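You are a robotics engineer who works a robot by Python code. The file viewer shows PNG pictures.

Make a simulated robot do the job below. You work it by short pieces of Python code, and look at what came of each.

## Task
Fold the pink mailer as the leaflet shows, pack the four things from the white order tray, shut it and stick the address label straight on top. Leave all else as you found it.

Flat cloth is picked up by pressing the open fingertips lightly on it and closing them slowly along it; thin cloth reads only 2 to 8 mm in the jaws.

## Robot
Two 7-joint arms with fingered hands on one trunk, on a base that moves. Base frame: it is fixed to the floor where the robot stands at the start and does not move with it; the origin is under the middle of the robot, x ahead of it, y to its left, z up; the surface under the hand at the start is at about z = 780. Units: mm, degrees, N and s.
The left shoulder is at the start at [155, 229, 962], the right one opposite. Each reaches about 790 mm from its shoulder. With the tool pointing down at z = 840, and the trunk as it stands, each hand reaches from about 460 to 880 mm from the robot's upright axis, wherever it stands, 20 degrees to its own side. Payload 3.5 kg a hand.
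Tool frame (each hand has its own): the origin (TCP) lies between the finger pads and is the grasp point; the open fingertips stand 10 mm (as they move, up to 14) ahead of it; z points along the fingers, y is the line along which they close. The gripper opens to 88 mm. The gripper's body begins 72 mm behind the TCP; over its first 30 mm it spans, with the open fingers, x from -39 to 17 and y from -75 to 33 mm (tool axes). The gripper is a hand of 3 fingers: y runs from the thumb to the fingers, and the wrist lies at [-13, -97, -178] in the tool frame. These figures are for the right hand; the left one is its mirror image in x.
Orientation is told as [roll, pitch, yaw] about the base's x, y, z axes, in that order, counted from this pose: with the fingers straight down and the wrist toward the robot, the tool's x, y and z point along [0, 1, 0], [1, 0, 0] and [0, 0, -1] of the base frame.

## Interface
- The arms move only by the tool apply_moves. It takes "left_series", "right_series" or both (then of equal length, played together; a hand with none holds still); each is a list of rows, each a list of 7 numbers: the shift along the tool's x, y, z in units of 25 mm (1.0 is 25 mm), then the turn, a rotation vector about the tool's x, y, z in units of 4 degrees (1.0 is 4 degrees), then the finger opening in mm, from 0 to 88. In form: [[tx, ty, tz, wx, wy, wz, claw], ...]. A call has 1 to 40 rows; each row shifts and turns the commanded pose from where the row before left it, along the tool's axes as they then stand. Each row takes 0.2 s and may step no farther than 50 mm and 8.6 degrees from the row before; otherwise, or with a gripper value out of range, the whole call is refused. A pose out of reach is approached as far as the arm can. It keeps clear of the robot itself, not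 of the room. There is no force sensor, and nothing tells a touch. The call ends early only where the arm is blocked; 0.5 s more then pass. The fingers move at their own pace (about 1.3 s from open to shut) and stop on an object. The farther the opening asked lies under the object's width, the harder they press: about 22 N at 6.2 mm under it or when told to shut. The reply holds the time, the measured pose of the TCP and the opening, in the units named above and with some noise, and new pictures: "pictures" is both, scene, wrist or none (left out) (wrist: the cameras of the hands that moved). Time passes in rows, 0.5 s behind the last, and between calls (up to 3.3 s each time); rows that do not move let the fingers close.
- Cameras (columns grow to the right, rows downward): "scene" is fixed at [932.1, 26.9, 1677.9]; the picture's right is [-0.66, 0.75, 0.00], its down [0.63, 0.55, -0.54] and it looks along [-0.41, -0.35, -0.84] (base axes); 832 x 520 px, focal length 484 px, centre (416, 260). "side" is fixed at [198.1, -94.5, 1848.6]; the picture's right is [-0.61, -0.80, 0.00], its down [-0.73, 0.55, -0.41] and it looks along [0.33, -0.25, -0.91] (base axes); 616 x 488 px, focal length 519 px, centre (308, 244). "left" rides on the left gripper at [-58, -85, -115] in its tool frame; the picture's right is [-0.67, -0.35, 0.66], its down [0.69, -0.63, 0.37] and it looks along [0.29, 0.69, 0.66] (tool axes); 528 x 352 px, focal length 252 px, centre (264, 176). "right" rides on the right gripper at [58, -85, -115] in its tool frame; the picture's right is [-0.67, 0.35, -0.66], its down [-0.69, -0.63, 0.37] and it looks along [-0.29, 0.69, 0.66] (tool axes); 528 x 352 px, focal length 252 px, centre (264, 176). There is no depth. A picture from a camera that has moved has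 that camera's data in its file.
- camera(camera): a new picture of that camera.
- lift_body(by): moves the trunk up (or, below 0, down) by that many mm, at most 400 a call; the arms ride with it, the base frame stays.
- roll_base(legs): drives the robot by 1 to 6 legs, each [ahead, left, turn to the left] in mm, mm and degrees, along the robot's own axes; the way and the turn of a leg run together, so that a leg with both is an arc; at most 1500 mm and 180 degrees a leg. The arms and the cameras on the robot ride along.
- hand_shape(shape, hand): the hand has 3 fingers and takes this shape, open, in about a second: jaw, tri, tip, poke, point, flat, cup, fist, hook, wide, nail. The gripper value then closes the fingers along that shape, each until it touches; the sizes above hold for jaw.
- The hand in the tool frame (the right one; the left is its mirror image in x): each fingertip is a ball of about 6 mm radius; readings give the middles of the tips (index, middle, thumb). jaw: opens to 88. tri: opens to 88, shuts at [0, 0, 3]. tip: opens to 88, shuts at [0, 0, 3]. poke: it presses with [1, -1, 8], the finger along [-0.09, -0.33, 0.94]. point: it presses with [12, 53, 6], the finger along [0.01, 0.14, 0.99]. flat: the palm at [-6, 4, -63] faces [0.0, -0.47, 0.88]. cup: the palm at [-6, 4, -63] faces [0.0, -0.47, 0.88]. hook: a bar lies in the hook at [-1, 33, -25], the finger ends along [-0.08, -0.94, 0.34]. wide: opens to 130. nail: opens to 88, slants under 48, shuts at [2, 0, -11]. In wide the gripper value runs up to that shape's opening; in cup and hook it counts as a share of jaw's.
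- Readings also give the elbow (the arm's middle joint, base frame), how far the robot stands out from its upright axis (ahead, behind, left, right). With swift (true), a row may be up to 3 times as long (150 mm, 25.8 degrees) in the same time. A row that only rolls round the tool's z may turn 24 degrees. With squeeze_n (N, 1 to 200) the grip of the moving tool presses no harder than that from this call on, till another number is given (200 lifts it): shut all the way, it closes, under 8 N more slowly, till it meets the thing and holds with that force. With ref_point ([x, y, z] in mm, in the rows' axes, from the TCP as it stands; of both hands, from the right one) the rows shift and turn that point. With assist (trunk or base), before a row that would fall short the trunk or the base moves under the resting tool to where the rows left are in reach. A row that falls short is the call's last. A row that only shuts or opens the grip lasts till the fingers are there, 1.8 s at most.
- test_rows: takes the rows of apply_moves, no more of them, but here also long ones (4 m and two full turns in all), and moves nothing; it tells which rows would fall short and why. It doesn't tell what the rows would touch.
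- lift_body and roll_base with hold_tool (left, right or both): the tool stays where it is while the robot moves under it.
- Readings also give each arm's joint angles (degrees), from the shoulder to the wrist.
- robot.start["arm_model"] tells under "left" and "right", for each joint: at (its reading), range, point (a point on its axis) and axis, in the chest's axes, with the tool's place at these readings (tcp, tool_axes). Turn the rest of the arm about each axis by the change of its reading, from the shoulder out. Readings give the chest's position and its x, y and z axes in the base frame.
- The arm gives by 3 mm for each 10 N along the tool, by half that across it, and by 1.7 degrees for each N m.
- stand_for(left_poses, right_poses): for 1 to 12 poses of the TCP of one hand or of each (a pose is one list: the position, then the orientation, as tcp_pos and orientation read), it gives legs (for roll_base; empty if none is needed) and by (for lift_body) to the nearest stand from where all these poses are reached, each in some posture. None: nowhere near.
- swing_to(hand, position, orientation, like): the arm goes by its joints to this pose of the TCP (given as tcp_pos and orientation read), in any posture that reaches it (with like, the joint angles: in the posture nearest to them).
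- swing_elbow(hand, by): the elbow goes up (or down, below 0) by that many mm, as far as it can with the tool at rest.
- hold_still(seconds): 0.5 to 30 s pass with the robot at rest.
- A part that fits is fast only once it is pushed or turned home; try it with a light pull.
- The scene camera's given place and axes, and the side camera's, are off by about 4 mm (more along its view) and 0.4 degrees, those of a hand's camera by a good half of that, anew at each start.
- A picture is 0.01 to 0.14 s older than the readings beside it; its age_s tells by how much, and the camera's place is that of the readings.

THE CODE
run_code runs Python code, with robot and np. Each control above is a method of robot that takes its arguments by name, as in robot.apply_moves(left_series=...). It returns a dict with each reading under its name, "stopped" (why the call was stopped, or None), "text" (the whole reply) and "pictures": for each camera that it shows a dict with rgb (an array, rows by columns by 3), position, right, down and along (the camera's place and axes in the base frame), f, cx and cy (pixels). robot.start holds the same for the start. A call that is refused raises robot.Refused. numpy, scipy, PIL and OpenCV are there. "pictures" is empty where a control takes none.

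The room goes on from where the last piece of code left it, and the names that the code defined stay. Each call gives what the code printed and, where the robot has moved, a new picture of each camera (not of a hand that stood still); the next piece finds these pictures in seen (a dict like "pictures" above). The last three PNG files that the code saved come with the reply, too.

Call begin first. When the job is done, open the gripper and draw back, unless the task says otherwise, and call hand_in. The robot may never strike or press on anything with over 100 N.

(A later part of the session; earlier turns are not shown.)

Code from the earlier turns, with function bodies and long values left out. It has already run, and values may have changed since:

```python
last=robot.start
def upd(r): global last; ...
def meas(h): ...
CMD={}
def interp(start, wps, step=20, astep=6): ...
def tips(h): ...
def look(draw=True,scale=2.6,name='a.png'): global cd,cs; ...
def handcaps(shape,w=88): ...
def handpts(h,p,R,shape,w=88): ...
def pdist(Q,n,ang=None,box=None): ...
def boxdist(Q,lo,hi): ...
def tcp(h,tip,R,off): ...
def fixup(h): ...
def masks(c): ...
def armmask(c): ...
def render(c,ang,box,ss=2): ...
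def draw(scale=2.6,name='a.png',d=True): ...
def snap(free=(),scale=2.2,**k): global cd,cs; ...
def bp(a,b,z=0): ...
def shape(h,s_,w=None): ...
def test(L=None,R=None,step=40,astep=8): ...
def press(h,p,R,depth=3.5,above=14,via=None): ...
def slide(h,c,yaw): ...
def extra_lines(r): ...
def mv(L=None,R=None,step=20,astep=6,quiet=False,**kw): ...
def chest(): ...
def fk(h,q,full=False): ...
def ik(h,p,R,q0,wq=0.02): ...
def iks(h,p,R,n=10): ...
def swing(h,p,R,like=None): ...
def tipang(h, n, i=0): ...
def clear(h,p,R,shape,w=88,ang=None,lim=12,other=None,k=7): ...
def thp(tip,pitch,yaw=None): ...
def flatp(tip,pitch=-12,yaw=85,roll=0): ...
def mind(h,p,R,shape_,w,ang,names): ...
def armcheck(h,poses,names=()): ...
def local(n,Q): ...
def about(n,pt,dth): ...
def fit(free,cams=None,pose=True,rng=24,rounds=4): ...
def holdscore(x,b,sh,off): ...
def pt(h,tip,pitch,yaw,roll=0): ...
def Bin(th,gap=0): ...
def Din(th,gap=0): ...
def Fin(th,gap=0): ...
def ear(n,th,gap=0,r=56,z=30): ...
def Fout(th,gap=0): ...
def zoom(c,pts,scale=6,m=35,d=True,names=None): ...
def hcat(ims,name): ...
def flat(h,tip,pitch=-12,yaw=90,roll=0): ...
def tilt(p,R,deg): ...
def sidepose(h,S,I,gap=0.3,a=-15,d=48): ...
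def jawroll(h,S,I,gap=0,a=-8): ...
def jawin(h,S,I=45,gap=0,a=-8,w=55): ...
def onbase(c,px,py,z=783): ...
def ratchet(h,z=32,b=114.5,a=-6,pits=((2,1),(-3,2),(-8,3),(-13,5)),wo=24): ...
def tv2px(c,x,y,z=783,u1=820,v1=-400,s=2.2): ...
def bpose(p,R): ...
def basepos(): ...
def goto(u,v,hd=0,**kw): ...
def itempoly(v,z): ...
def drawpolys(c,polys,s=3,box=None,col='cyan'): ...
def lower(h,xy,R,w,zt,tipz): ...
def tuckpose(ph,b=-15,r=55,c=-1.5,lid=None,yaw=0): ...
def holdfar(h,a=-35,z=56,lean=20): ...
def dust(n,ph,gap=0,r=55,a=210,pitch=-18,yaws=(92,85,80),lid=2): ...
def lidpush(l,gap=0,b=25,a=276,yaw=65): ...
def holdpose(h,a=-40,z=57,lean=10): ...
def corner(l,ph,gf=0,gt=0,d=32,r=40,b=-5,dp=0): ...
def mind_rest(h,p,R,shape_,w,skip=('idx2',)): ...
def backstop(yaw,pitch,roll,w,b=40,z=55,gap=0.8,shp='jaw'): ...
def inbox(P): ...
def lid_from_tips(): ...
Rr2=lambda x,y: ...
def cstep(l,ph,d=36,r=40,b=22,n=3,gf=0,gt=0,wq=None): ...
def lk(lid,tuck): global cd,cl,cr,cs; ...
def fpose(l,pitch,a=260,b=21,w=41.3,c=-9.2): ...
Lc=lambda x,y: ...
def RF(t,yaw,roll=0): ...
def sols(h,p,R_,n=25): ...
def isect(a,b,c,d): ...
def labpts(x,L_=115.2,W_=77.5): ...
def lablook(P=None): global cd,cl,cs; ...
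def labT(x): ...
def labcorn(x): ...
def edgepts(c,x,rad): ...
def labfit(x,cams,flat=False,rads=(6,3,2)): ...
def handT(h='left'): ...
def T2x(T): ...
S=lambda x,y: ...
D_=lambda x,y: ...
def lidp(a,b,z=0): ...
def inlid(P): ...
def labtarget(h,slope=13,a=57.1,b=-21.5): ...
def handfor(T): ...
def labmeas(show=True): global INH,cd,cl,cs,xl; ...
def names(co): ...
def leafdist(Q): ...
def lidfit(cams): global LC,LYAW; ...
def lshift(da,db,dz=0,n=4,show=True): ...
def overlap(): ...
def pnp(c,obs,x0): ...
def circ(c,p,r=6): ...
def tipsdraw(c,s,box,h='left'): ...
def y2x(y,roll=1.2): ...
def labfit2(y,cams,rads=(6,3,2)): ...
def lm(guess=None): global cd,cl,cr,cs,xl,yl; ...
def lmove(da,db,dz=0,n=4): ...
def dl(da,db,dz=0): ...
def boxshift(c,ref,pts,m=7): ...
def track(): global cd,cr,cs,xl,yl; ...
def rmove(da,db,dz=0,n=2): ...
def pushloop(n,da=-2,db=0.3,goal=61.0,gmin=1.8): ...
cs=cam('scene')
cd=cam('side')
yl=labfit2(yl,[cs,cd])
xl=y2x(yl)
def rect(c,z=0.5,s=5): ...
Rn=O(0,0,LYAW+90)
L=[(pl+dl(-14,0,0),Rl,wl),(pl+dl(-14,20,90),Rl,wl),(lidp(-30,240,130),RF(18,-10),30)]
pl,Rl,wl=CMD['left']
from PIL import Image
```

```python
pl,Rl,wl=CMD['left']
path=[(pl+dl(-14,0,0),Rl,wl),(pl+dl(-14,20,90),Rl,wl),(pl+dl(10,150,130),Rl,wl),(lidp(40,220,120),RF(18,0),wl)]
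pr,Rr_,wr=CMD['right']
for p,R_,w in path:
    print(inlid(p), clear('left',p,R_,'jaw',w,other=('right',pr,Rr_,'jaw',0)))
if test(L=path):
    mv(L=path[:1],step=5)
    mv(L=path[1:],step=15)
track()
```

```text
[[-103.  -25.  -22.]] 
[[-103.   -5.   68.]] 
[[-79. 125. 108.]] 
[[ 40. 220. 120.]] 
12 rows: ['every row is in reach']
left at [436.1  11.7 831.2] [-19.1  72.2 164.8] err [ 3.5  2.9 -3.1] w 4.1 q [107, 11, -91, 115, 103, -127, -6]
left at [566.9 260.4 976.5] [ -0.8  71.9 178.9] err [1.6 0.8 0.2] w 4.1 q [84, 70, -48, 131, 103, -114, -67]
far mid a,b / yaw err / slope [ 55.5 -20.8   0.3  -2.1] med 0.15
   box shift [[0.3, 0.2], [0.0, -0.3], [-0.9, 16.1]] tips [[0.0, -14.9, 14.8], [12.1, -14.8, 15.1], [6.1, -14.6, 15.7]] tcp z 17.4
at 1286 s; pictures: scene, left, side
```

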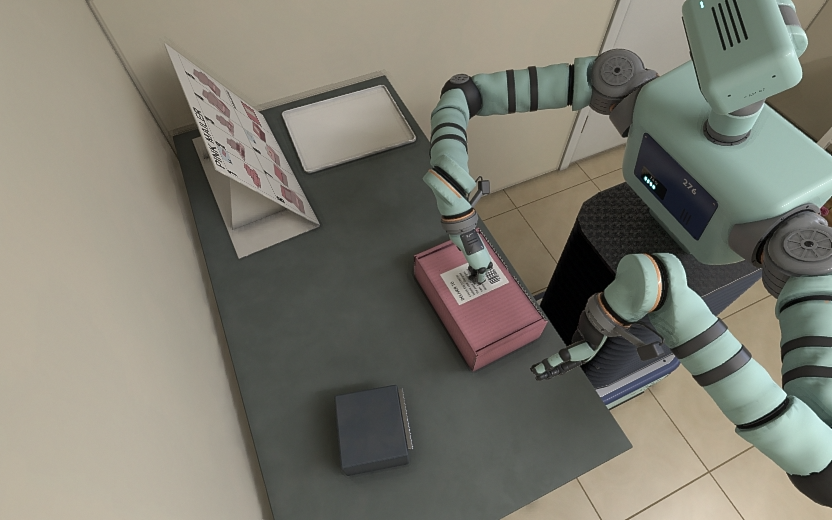

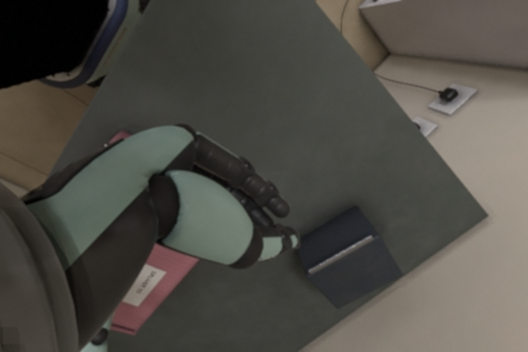

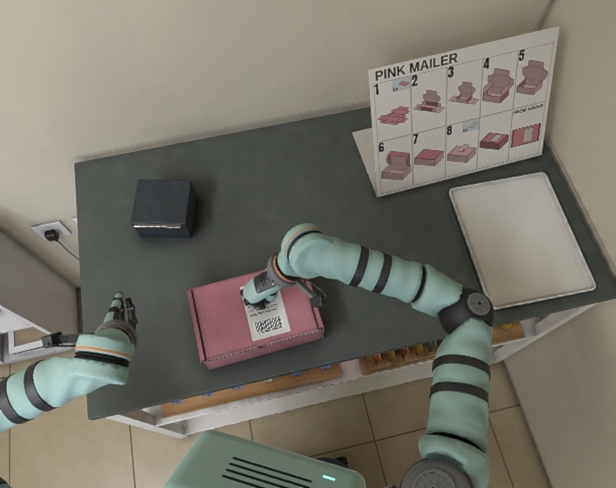

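```python
def pressat(a,b,depth=3.5,hold=6):
    zc=8.8+0.035*(a-4)
    mv(R=[(lidp(a,b,zc+9),Rn,0)],step=10,quiet=True)
    mv(R=[(lidp(a,b,zc+9),Rn,0,1)],quiet=True)
    p0=inlid(meas('right')[0])[0]
    ex=p0-[a,b,zc+9]
    # keep the commanded pose, allow for the standing error in z only
    zcmd=zc-depth-ex[2]
    mv(R=[(lidp(a,b,zc+2-ex[2]),Rn,0,2),(lidp(a,b,zcmd),Rn,0,3),(lidp(a,b,zcmd),Rn,0,hold)],quiet=True)
    p1=inlid(meas('right')[0])[0];t1=inlid(tips('right'))
    mv(R=[(lidp(a,b,zc+10),Rn,0,3)],quiet=True)
    print((a,b),'hover err',ex.round(1),'pressed at',p1,'contact',round(zc,1),'cmd',round(zcmd,1),'tips',t1.tolist())
print(inlid(labcorn(xl)))
if test(R=[(lidp(a,b,18),Rn,0) for a,b in [(38,3),(38,-42),(-1,-42),(-1,3),(-42,3),(-42,-42)]]):
    pressat(36,1);pressat(36,-46)
track()
```

```text
[[ 55.2  17.9   1.7]
 [ 55.7 -59.6   0.1]
 [-59.5 -60.1  -4.1]
 [-59.9  17.4  -2.5]]
11 rows: ['every row is in reach']
(36, 1) hover err [1.1 1.4 0.4] pressed at [36.6  3.7  9.7] contact 9.9 cmd 6.0 tips [[31.4, 3.7, 7.1], [43.5, 3.8, 7.4], [37.5, 4.0, 8.0]]
(36, -46) hover err [ 1.4  2.8 -1. ] pressed at [ 36.5 -45.    9.5] contact 9.9 cmd 7.4 tips [[31.3, -45.0, 6.9], [43.4, -44.9, 7.2], [37.4, -44.7, 7.8]]
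far mid a,b / yaw err / slope [ 55.5 -20.4   0.6  -2. ] med 0.16
   box shift [[0.2, 0.2], [0.0, -0.3], [0.0, 0.5]] tips [[31.7, -45.3, 18.3], [43.8, -45.1, 18.6], [37.8, -44.9, 19.2]] tcp z 20.9
at 1296 s; pictures: scene, right, side
```

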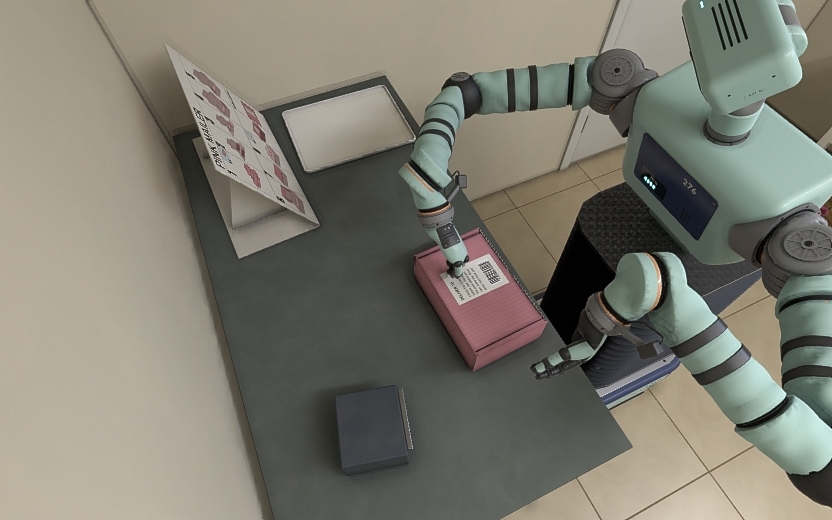

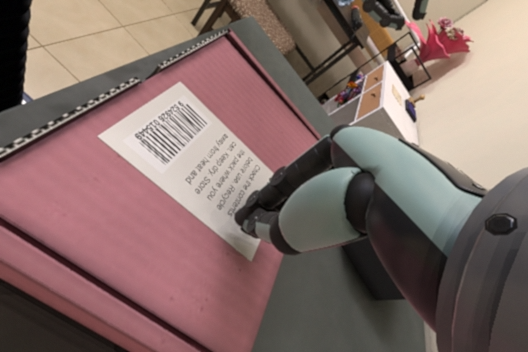

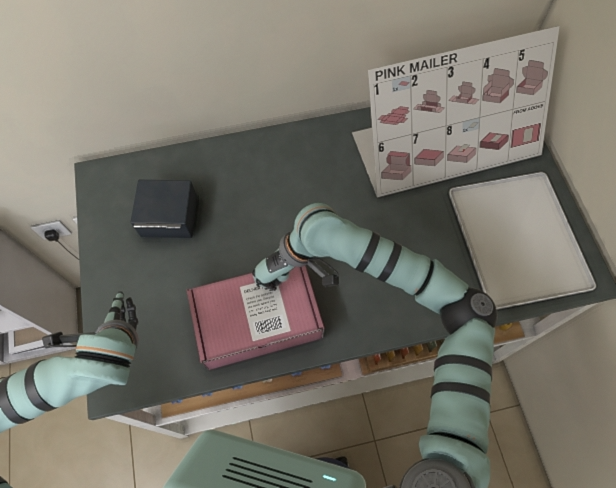

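```python
for a,b in [(-2,-45),(-2,1),(-42,1),(-42,-44)]:
    pressat(a,b)
track()
```

```text
(-2, -45) hover err [ 2.2  3.1 -0.7] pressed at [ -1.5 -42.3   8.1] contact 8.6 cmd 5.8 tips [[-6.7, -42.3, 5.5], [5.4, -42.1, 5.8], [-0.6, -42.0, 6.4]]
(-2, 1) hover err [0.4 2.5 0. ] pressed at [-1.1  4.5  8.8] contact 8.6 cmd 5.1 tips [[-6.3, 4.5, 6.2], [5.8, 4.6, 6.5], [-0.2, 4.8, 7.1]]
(-42, 1) hover err [ 0.3  1.1 -1.9] pressed at [-42.6   2.    7.3] contact 7.2 cmd 5.6 tips [[-47.8, 2.0, 4.7], [-35.7, 2.1, 5.0], [-41.7, 2.3, 5.6]]
(-42, -44) hover err [0.6 2.5 0. ] pressed at [-41.9 -42.3   6.5] contact 7.2 cmd 3.7 tips [[-47.5, -43.5, 4.4], [-35.0, -42.2, 4.2], [-41.0, -42.0, 4.8]]
far mid a,b / yaw err / slope [ 55.1 -20.4   0.6  -1.4] med 0.13
   box shift [[0.2, 0.2], [0.0, -0.3], [5.8, 3.7]] tips [[-49.4, -42.8, 16.1], [-36.9, -41.5, 15.9], [-42.9, -41.3, 16.5]] tcp z 18.2
at 1315 s; pictures: scene, right, side
```

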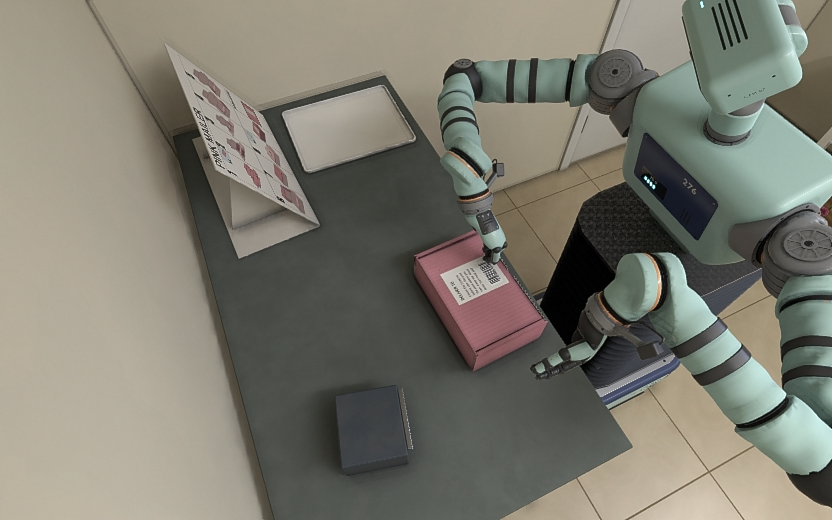

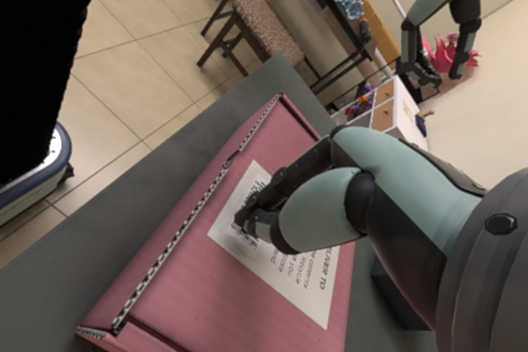

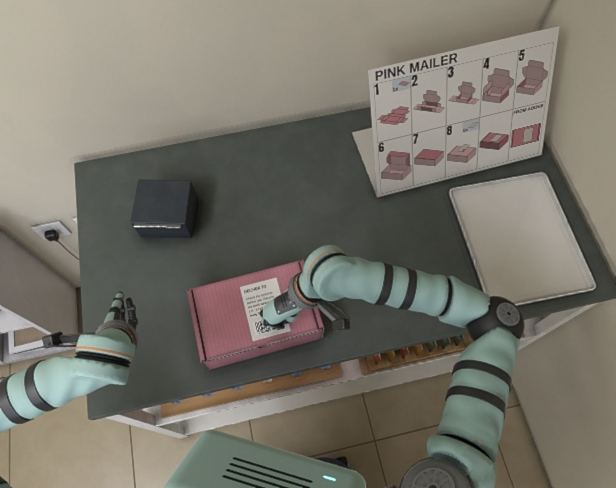

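```python
pressat(-42,1,depth=4.5)
a,b=-2,-23;zc=8.6
mv(R=[(lidp(a,b,zc+9),Rn,0),(lidp(a,b,zc+9),Rn,0,1)],step=10,quiet=True)
print(inlid(meas('right')[0]))
fixup('right');p=CMD['right'][0];z=inlid(p)[0,2]
CMD['right']=(p,CMD['right'][1],0)
track()
```

```text
(-42, 1) hover err [-0.1  2.4  0.6] pressed at [-40.2   2.4   7.8] contact 7.2 cmd 2.1 tips [[-45.8, 1.1, 5.7], [-33.3, 2.5, 5.5], [-39.3, 2.7, 6.1]]
[[ -1.5 -20.4  17.6]]
far mid a,b / yaw err / slope [ 55.4 -20.6   0.4  -1.9] med 0.17
   box shift [[0.1, 0.2], [0.0, -0.3], [-0.6, 13.7]] tips [[-7.1, -21.6, 15.5], [5.4, -20.2, 15.3], [-0.6, -20.0, 15.9]] tcp z 17.6
at 1322 s; pictures: scene, right, side
```

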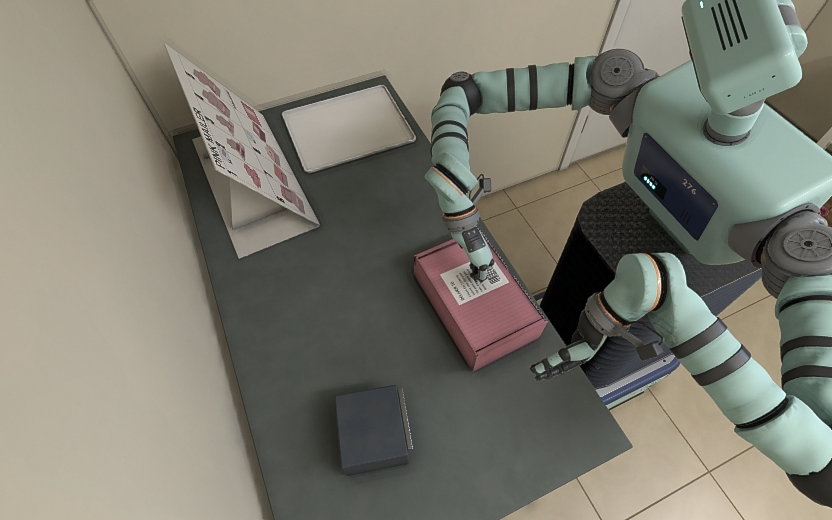

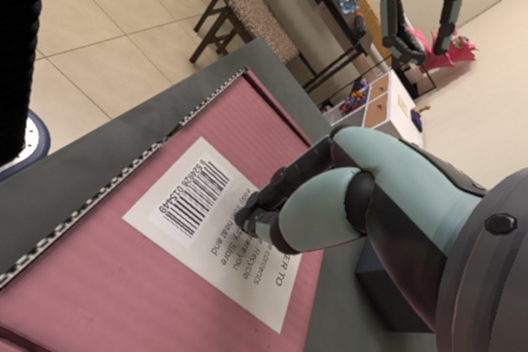

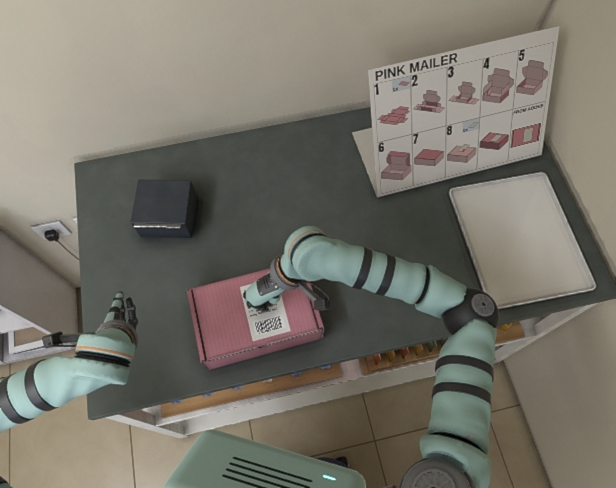

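```python
pn=lidp(17,-74,19)
Rw=[(lidp(0,-25,26),Rn,0),(pn+[0,0,6],Rn,0),(pn,Rn,0,4)]
if test(R=Rw):
    mv(R=Rw,step=12);fixup('right');CMD['right']=(CMD['right'][0],CMD['right'][1],0)
    print(inlid(tips('right')),last['right_fingertips'])
    for k in range(16):
        zc=inlid(CMD['right'][0])[0,2]
        rmove(0,0,-1.5 if zc>13 else -0.7,1)
        zc=inlid(CMD['right'][0])[0,2];zm=inlid(meas('right')[0])[0,2]
        print(zc,zm,inlid(tips('right')).tolist())
        if (zm-zc>1.0 and zm<9.5) or zc<6.5: break
    track()
```

```text
7 rows: ['every row is in reach']
right at [554.3 -36.8 875.9] [ 0.1  0.  92.3] err [-0.3 -1.7  0.6] w 0.0 q [77, 56, -49, 98, 128, -84, -15]
[[ 11.  -76.9  17.5]
 [ 23.6 -75.6  17.3]
 [ 17.6 -75.4  17.9]] [[5.6, -1.2, 2.1], [-6.9, 0.1, 2.3], [-0.9, 0.3, 1.7]]
18.1 18.3 [[9.4, -75.8, 16.2], [21.9, -74.6, 16.0], [15.9, -74.3, 16.6]]
16.6 16.6 [[10.8, -76.1, 14.5], [23.3, -74.8, 14.3], [17.3, -74.6, 14.9]]
15.1 13.9 [[10.4, -76.3, 11.8], [22.9, -75.0, 11.6], [16.9, -74.8, 12.2]]
13.6 13.0 [[10.4, -77.9, 10.9], [22.9, -76.7, 10.7], [16.9, -76.4, 11.3]]
12.1 11.7 [[11.3, -78.0, 9.6], [23.8, -76.7, 9.4], [17.8, -76.5, 10.0]]
11.4 11.1 [[11.0, -76.6, 9.0], [23.5, -75.3, 8.8], [17.5, -75.1, 9.4]]
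10.7 9.6 [[11.1, -76.5, 7.5], [23.6, -75.3, 7.3], [17.6, -75.1, 7.9]]
10.0 8.6 [[9.6, -76.3, 6.5], [22.1, -75.0, 6.3], [16.1, -74.8, 6.9]]
9.3 8.6 [[9.6, -76.3, 6.5], [22.1, -75.0, 6.3], [16.1, -74.8, 6.9]]
8.6 8.5 [[9.5, -76.3, 6.4], [22.0, -75.1, 6.2], [16.0, -74.8, 6.8]]
7.9 10.2 [[10.3, -75.7, 8.1], [22.8, -74.4, 7.9], [16.8, -74.2, 8.5]]
7.2 10.2 [[10.4, -75.6, 8.1], [22.9, -74.4, 7.9], [16.9, -74.1, 8.5]]
6.5 10.0 [[10.4, -75.4, 7.9], [22.9, -74.2, 7.7], [16.9, -74.0, 8.3]]
5.8 10.0 [[10.4, -75.5, 7.9], [22.9, -74.3, 7.7], [16.9, -74.1, 8.3]]
far mid a,b / yaw err / slope [ 55.3 -20.5   0.5  -2. ] med 0.17
   box shift [[0.1, 0.2], [0.0, -0.3], [0.0, 0.5]] tips [[10.4, -75.5, 7.9], [22.9, -74.3, 7.7], [16.9, -74.1, 8.3]] tcp z 10.0
at 1330 s; pictures: scene, right, side
```

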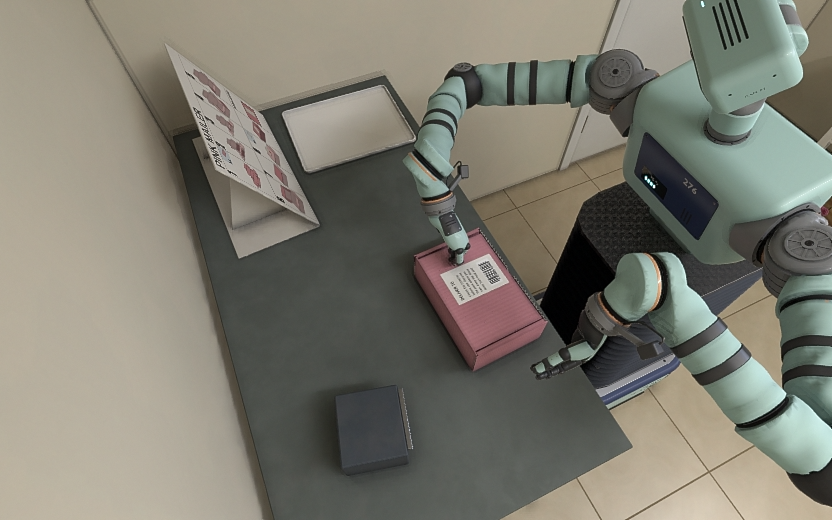

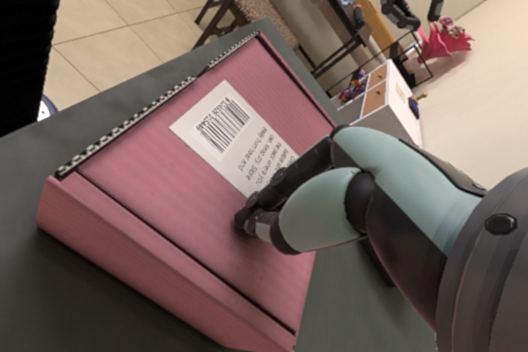

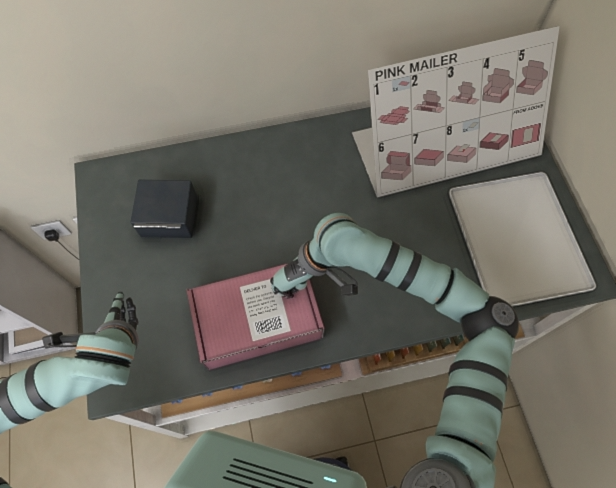

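```python
rmove(0,0,6,2);rmove(0,6,0,3);rmove(0,0,-4,3);bs=track()
for k in range(8):
    rmove(0,1.5,0,2);bs=track()
    cb=yl[1]-57.6*np.sin(np.radians(yl[2]))
    T_=inlid(tips('right'));gap=(yl[1]-(yl[0]-T_[0,0])*np.sin(np.radians(yl[2]))-38.75+2.5)-T_[:,1].max()
    print('   centre b',round(cb,1),'gap',round(gap,1),'cmd',inlid(CMD['right'][0]))
    if cb>-18.5 or gap<-0.5: break
lm()
```

```text
far mid a,b / yaw err / slope [ 55.3 -20.5   0.5  -2. ] med 0.17
   box shift [[0.2, 0.2], [0.0, -0.3], [0.0, 0.5]] tips [[10.7, -70.2, 7.3], [23.2, -69.0, 7.1], [17.2, -68.7, 7.7]] tcp z 9.4
far mid a,b / yaw err / slope [ 55.3 -20.5   0.5  -1.9] med 0.17
   box shift [[0.1, 0.2], [0.0, -0.3], [-0.1, 0.5]] tips [[9.9, -68.6, 7.5], [22.4, -67.4, 7.3], [16.4, -67.1, 7.9]] tcp z 9.6
   centre b -21.0 gap 9.9 cmd [[ 16.7 -68.2   7.8]]
far mid a,b / yaw err / slope [ 55.3 -20.5   0.5  -1.9] med 0.18
   box shift [[0.2, 0.2], [0.0, -0.3], [0.0, 0.5]] tips [[9.0, -67.2, 6.1], [21.5, -66.0, 5.9], [15.5, -65.7, 6.5]] tcp z 8.2
   centre b -21.0 gap 8.6 cmd [[ 16.7 -66.7   7.8]]
far mid a,b / yaw err / slope [ 55.3 -20.5   0.5  -2. ] med 0.18
   box shift [[0.2, 0.2], [0.0, -0.3], [0.0, 0.5]] tips [[9.1, -67.2, 6.1], [21.6, -66.0, 5.9], [15.6, -65.7, 6.5]] tcp z 8.2
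   centre b -21.0 gap 8.5 cmd [[ 16.7 -65.2   7.8]]
far mid a,b / yaw err / slope [ 55.3 -20.5   0.5  -2. ] med 0.18
   box shift [[0.2, 0.2], [0.0, -0.3], [0.0, 0.5]] tips [[11.6, -65.4, 6.1], [24.1, -64.2, 5.9], [18.1, -63.9, 6.5]] tcp z 8.2
   centre b -21.0 gap 6.8 cmd [[ 16.7 -63.7   7.8]]
far mid a,b / yaw err / slope [ 55.4 -20.5   0.5  -2. ] med 0.17
   box shift [[0.2, 0.2], [0.0, -0.3], [0.0, 0.5]] tips [[10.9, -64.5, 6.6], [23.4, -63.3, 6.4], [17.4, -63.0, 7.0]] tcp z 8.7
   centre b -21.0 gap 5.8 cmd [[ 16.7 -62.2   7.8]]
far mid a,b / yaw err / slope [ 55.4 -20.5   0.5  -2. ] med 0.17
   box shift [[0.2, 0.2], [0.0, -0.3], [0.0, 0.5]] tips [[10.0, -63.3, 5.9], [22.5, -62.0, 5.7], [16.5, -61.8, 6.3]] tcp z 8.0
   centre b -21.0 gap 4.6 cmd [[ 16.7 -60.7   7.8]]
far mid a,b / yaw err / slope [ 55.4 -20.6   0.5  -2. ] med 0.18
   box shift [[0.2, 0.2], [0.0, -0.2], [0.0, 0.5]] tips [[11.6, -60.2, 6.6], [24.1, -59.0, 6.4], [18.1, -58.8, 7.0]] tcp z 8.7
   centre b -21.0 gap 1.6 cmd [[ 16.7 -59.2   7.8]]
far mid a,b / yaw err / slope [ 55.4 -20.5   0.5  -2. ] med 0.17
   box shift [[0.1, 0.3], [0.0, -0.3], [0.0, 0.5]] tips [[10.5, -59.4, 6.1], [23.0, -58.2, 5.9], [17.0, -57.9, 6.5]] tcp z 8.2
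   centre b -21.0 gap 0.7 cmd [[ 16.7 -57.7   7.8]]
far mid a,b / yaw err / slope [ 55.4 -20.5   0.5  -2. ] med 0.17
 left tips in label [[107.3, 246.7, 105.0], [104.8, 231.4, 105.6], [112.1, 241.5, 122.8]]
at 1338 s; pictures: scene, right, side, a.png, b.png
```

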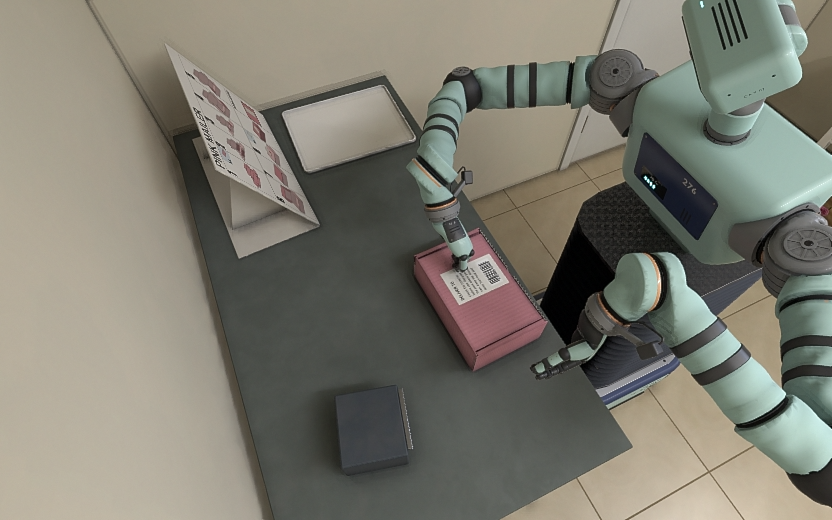

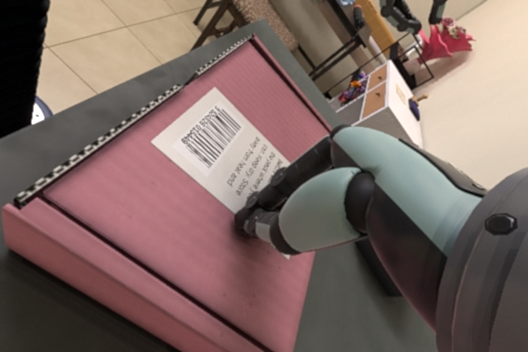

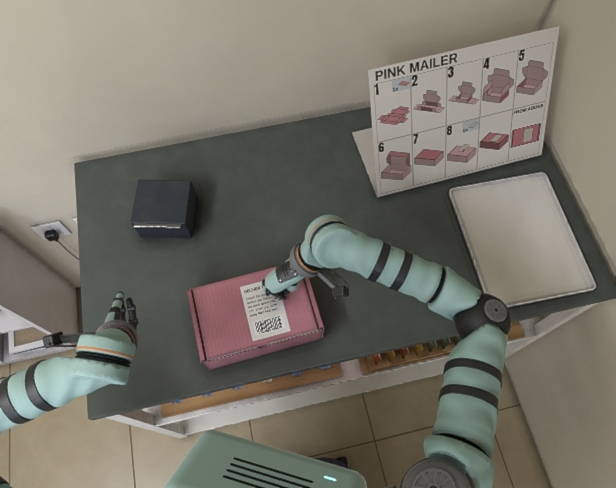

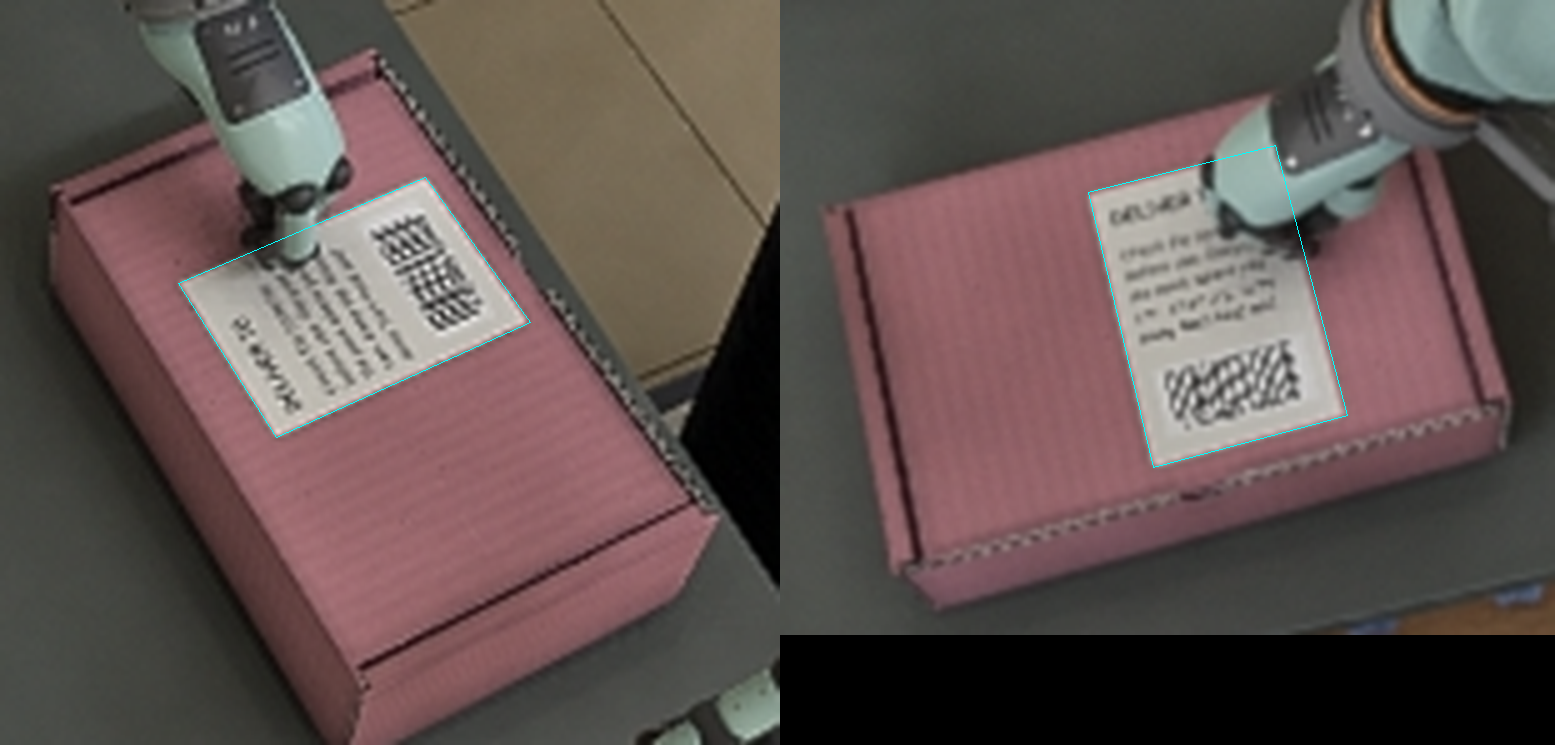

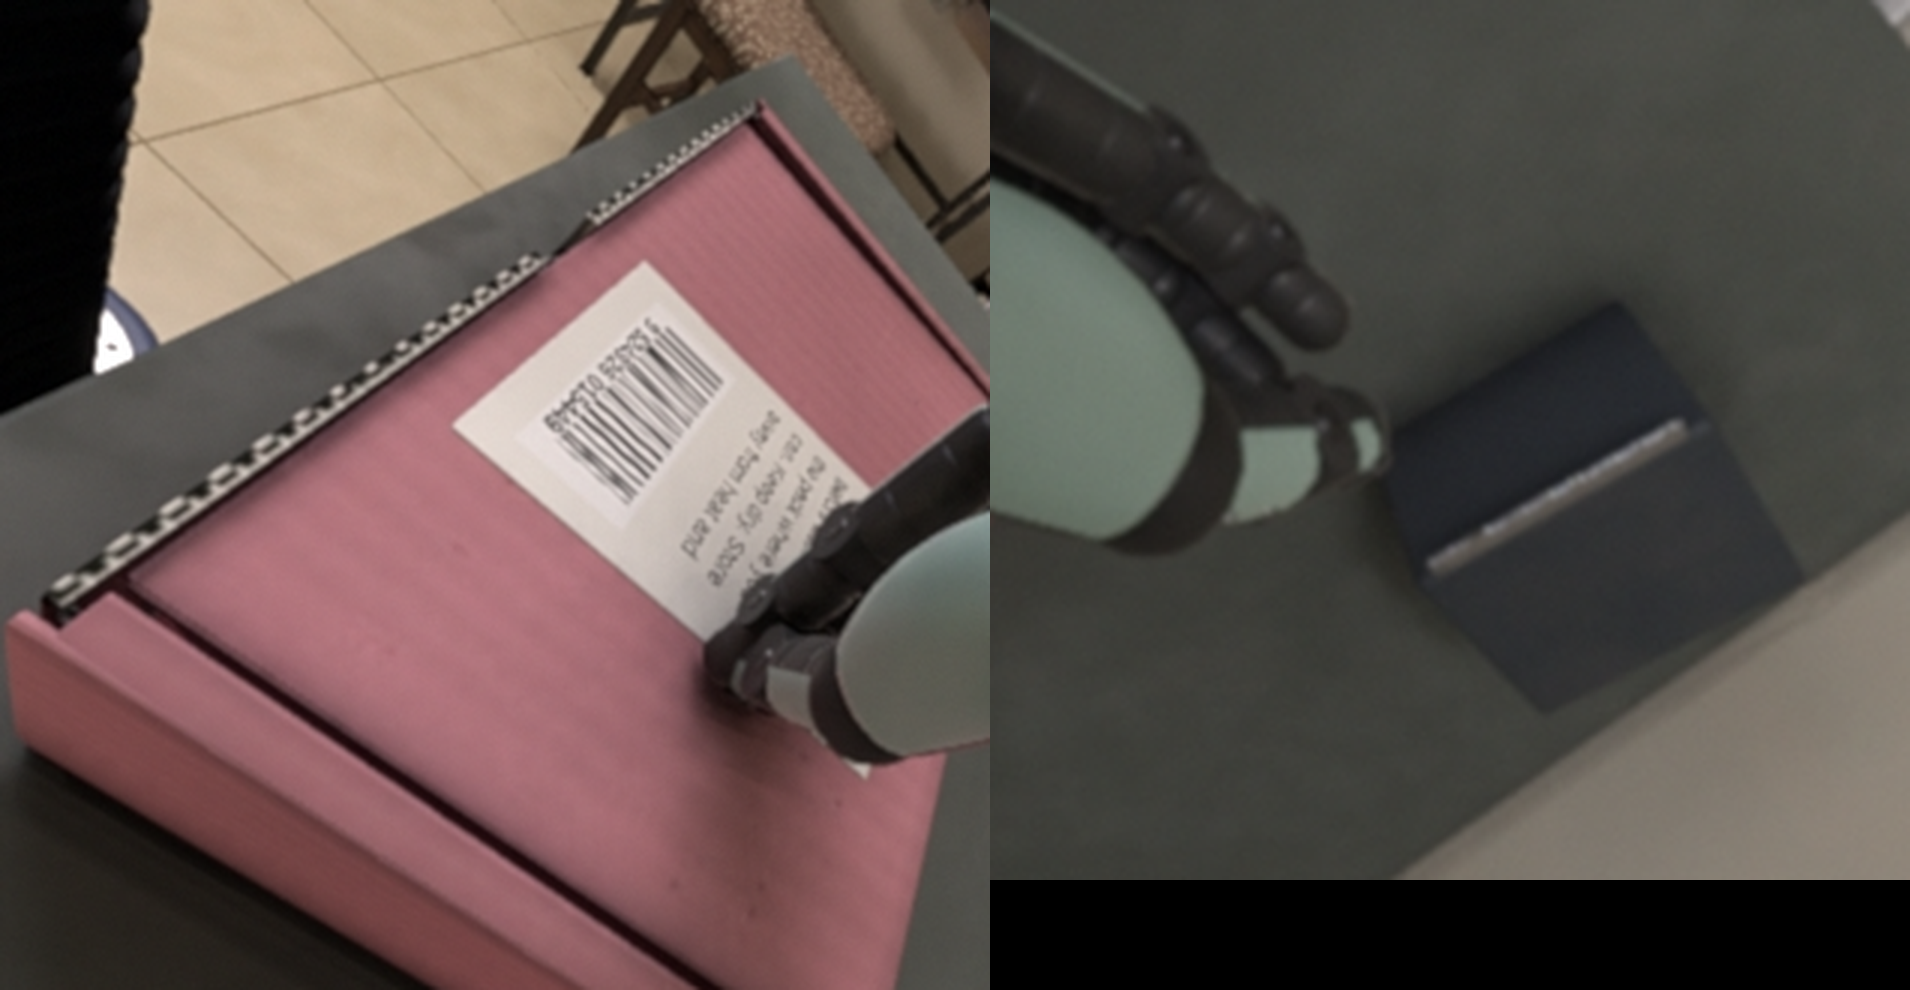

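```python
for k in range(6):
    rmove(0,2,0,2);bs=track()
    cb=yl[1]-57.6*np.sin(np.radians(yl[2]))
    print('   centre b',round(cb,1),'cmd',inlid(CMD['right'][0]))
    if cb>-18.5: break
```

```text
far mid a,b / yaw err / slope [ 55.5 -20.2   0.6  -2. ] med 0.14
   box shift [[0.0, 0.5], [0.0, 0.3], [0.0, 0.7]] tips [[11.6, -57.2, 6.9], [24.1, -55.9, 6.7], [18.1, -55.7, 7.3]] tcp z 9.0
   centre b -20.8 cmd [[ 16.7 -55.7   7.8]]
far mid a,b / yaw err / slope [ 55.4 -20.1   0.6  -2. ] med 0.15
   box shift [[0.0, 0.6], [0.1, 0.4], [0.0, 0.8]] tips [[11.2, -57.4, 7.5], [23.7, -56.1, 7.3], [17.7, -55.9, 7.9]] tcp z 9.6
   centre b -20.7 cmd [[ 16.7 -53.7   7.8]]
far mid a,b / yaw err / slope [ 55.1 -18.4   0.6  -2. ] med 0.18
   box shift [[-0.3, 2.0], [-0.1, 1.9], [-0.3, 2.4]] tips [[10.6, -54.0, 6.6], [23.2, -52.8, 6.4], [17.2, -52.6, 7.0]] tcp z 8.7
   centre b -19.1 cmd [[ 16.7 -51.7   7.8]]
far mid a,b / yaw err / slope [ 55.1 -18.4   0.6  -1.9] med 0.18
   box shift [[-0.4, 2.1], [-0.1, 2.0], [-0.3, 2.4]] tips [[9.9, -51.9, 6.7], [22.4, -50.7, 6.5], [16.4, -50.5, 7.1]] tcp z 8.8
   centre b -19.0 cmd [[ 16.7 -49.7   7.8]]
far mid a,b / yaw err / slope [ 55.1 -18.4   0.6  -1.9] med 0.17
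   box shift [[-0.3, 2.1], [-0.2, 1.9], [-0.3, 2.4]] tips [[10.8, -51.2, 6.4], [23.3, -50.0, 6.2], [17.3, -49.8, 6.8]] tcp z 8.5
   centre b -19.0 cmd [[ 16.7 -47.7   7.8]]
far mid a,b / yaw err / slope [ 55.2 -18.3   0.7  -1.9] med 0.16
   box shift [[-0.3, 2.1], [-0.1, 1.9], [-0.3, 2.5]] tips [[10.5, -48.9, 8.2], [23.0, -47.7, 8.0], [17.0, -47.4, 8.6]] tcp z 10.3
   centre b -19.0 cmd [[ 16.7 -45.7   7.8]]
at 1342 s; pictures: scene, right, side
```

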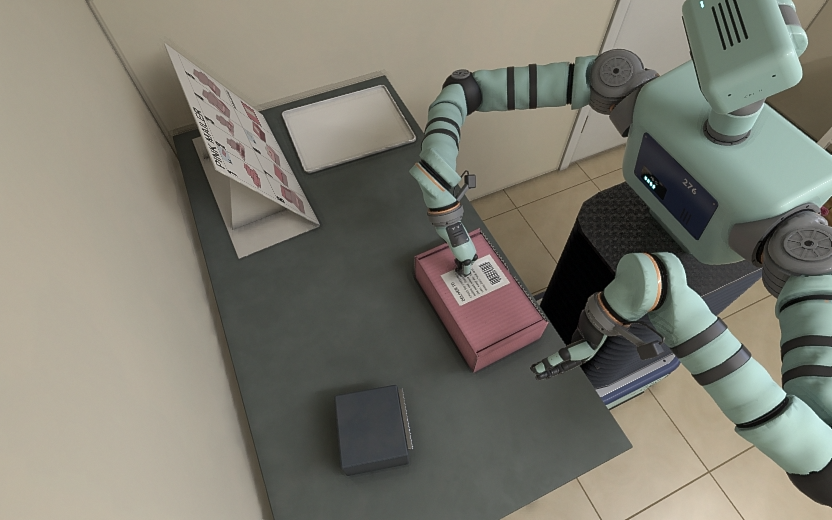

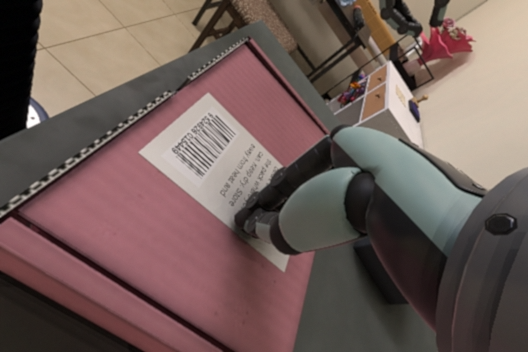

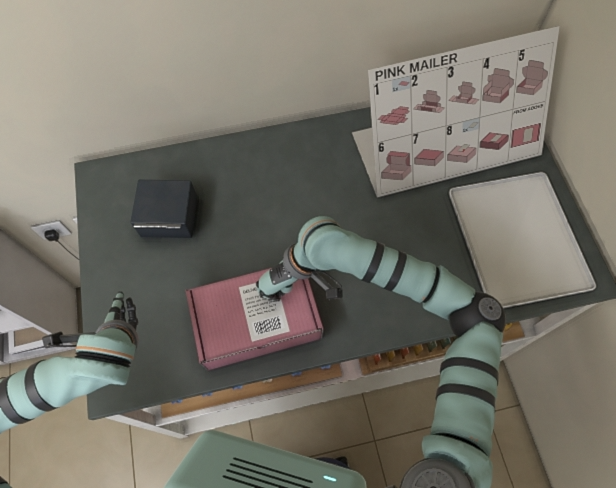

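```python
rmove(0,0,12,3);rmove(0,0,30,4)
pr,Rr_,wr=CMD['right']
Rw=[(pr+dl(0,-60,70),Rr_,40),(lidp(10,-200,150),Rr_,88)]
pl,Rl,wl=CMD['left']
for p,R_,w in Rw: print(p.round(),clear('right',p,R_,'jaw',w))
if test(R=Rw,L=[(pl,Rl,88)]):
    mv(R=Rw,L=[(pl,Rl,88,8)],step=15)
print(last['right_elbow'])
track();lidfit([cs,cd])
Image.fromarray(rect(cd)).save('a.png')
Image.fromarray(cd['rgb'][15:205,345:570]).resize((1350,1140),Image.LANCZOS).save('b.png')
```

```text
[556. -67. 976.] 
[ 553. -161. 1006.] 
6 rows: ['every row is in reach']
left at [565.3 258.  975.1] [ -0.8  72.1 178.8] err [ 0.  -1.6 -1.2] w 82.5 q [84, 70, -48, 131, 103, -114, -67]
right at [ 552.7 -162.  1007. ] [ 0.1 -0.1 92.1] err [-0.2 -0.7  0.7] w 81.1 q [85, 75, -43, 92, 156, -105, -16]
[138.1, -505.9, 1086.6]
far mid a,b / yaw err / slope [ 55.  -18.3   0.6  -1.9] med 0.18
   box shift [[-0.5, 1.9], [-0.2, 1.9], [-0.4, 2.4]] tips [[4.7, -154.0, 148.3], [19.5, -151.9, 148.0], [9.7, -250.3, 148.8]] tcp z 150.7
[(0, 1, 25, np.float64(0.51), np.float64(113.3)), (0, -1, 25, np.float64(0.18), np.float64(-110.2)), (1, 1, 25, np.float64(0.96), np.float64(113.9)), (1, -1, 18, np.float64(0.65), np.float64(-109.1))]
at 1348 s; pictures: scene, right, left, side, a.png, b.png
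```

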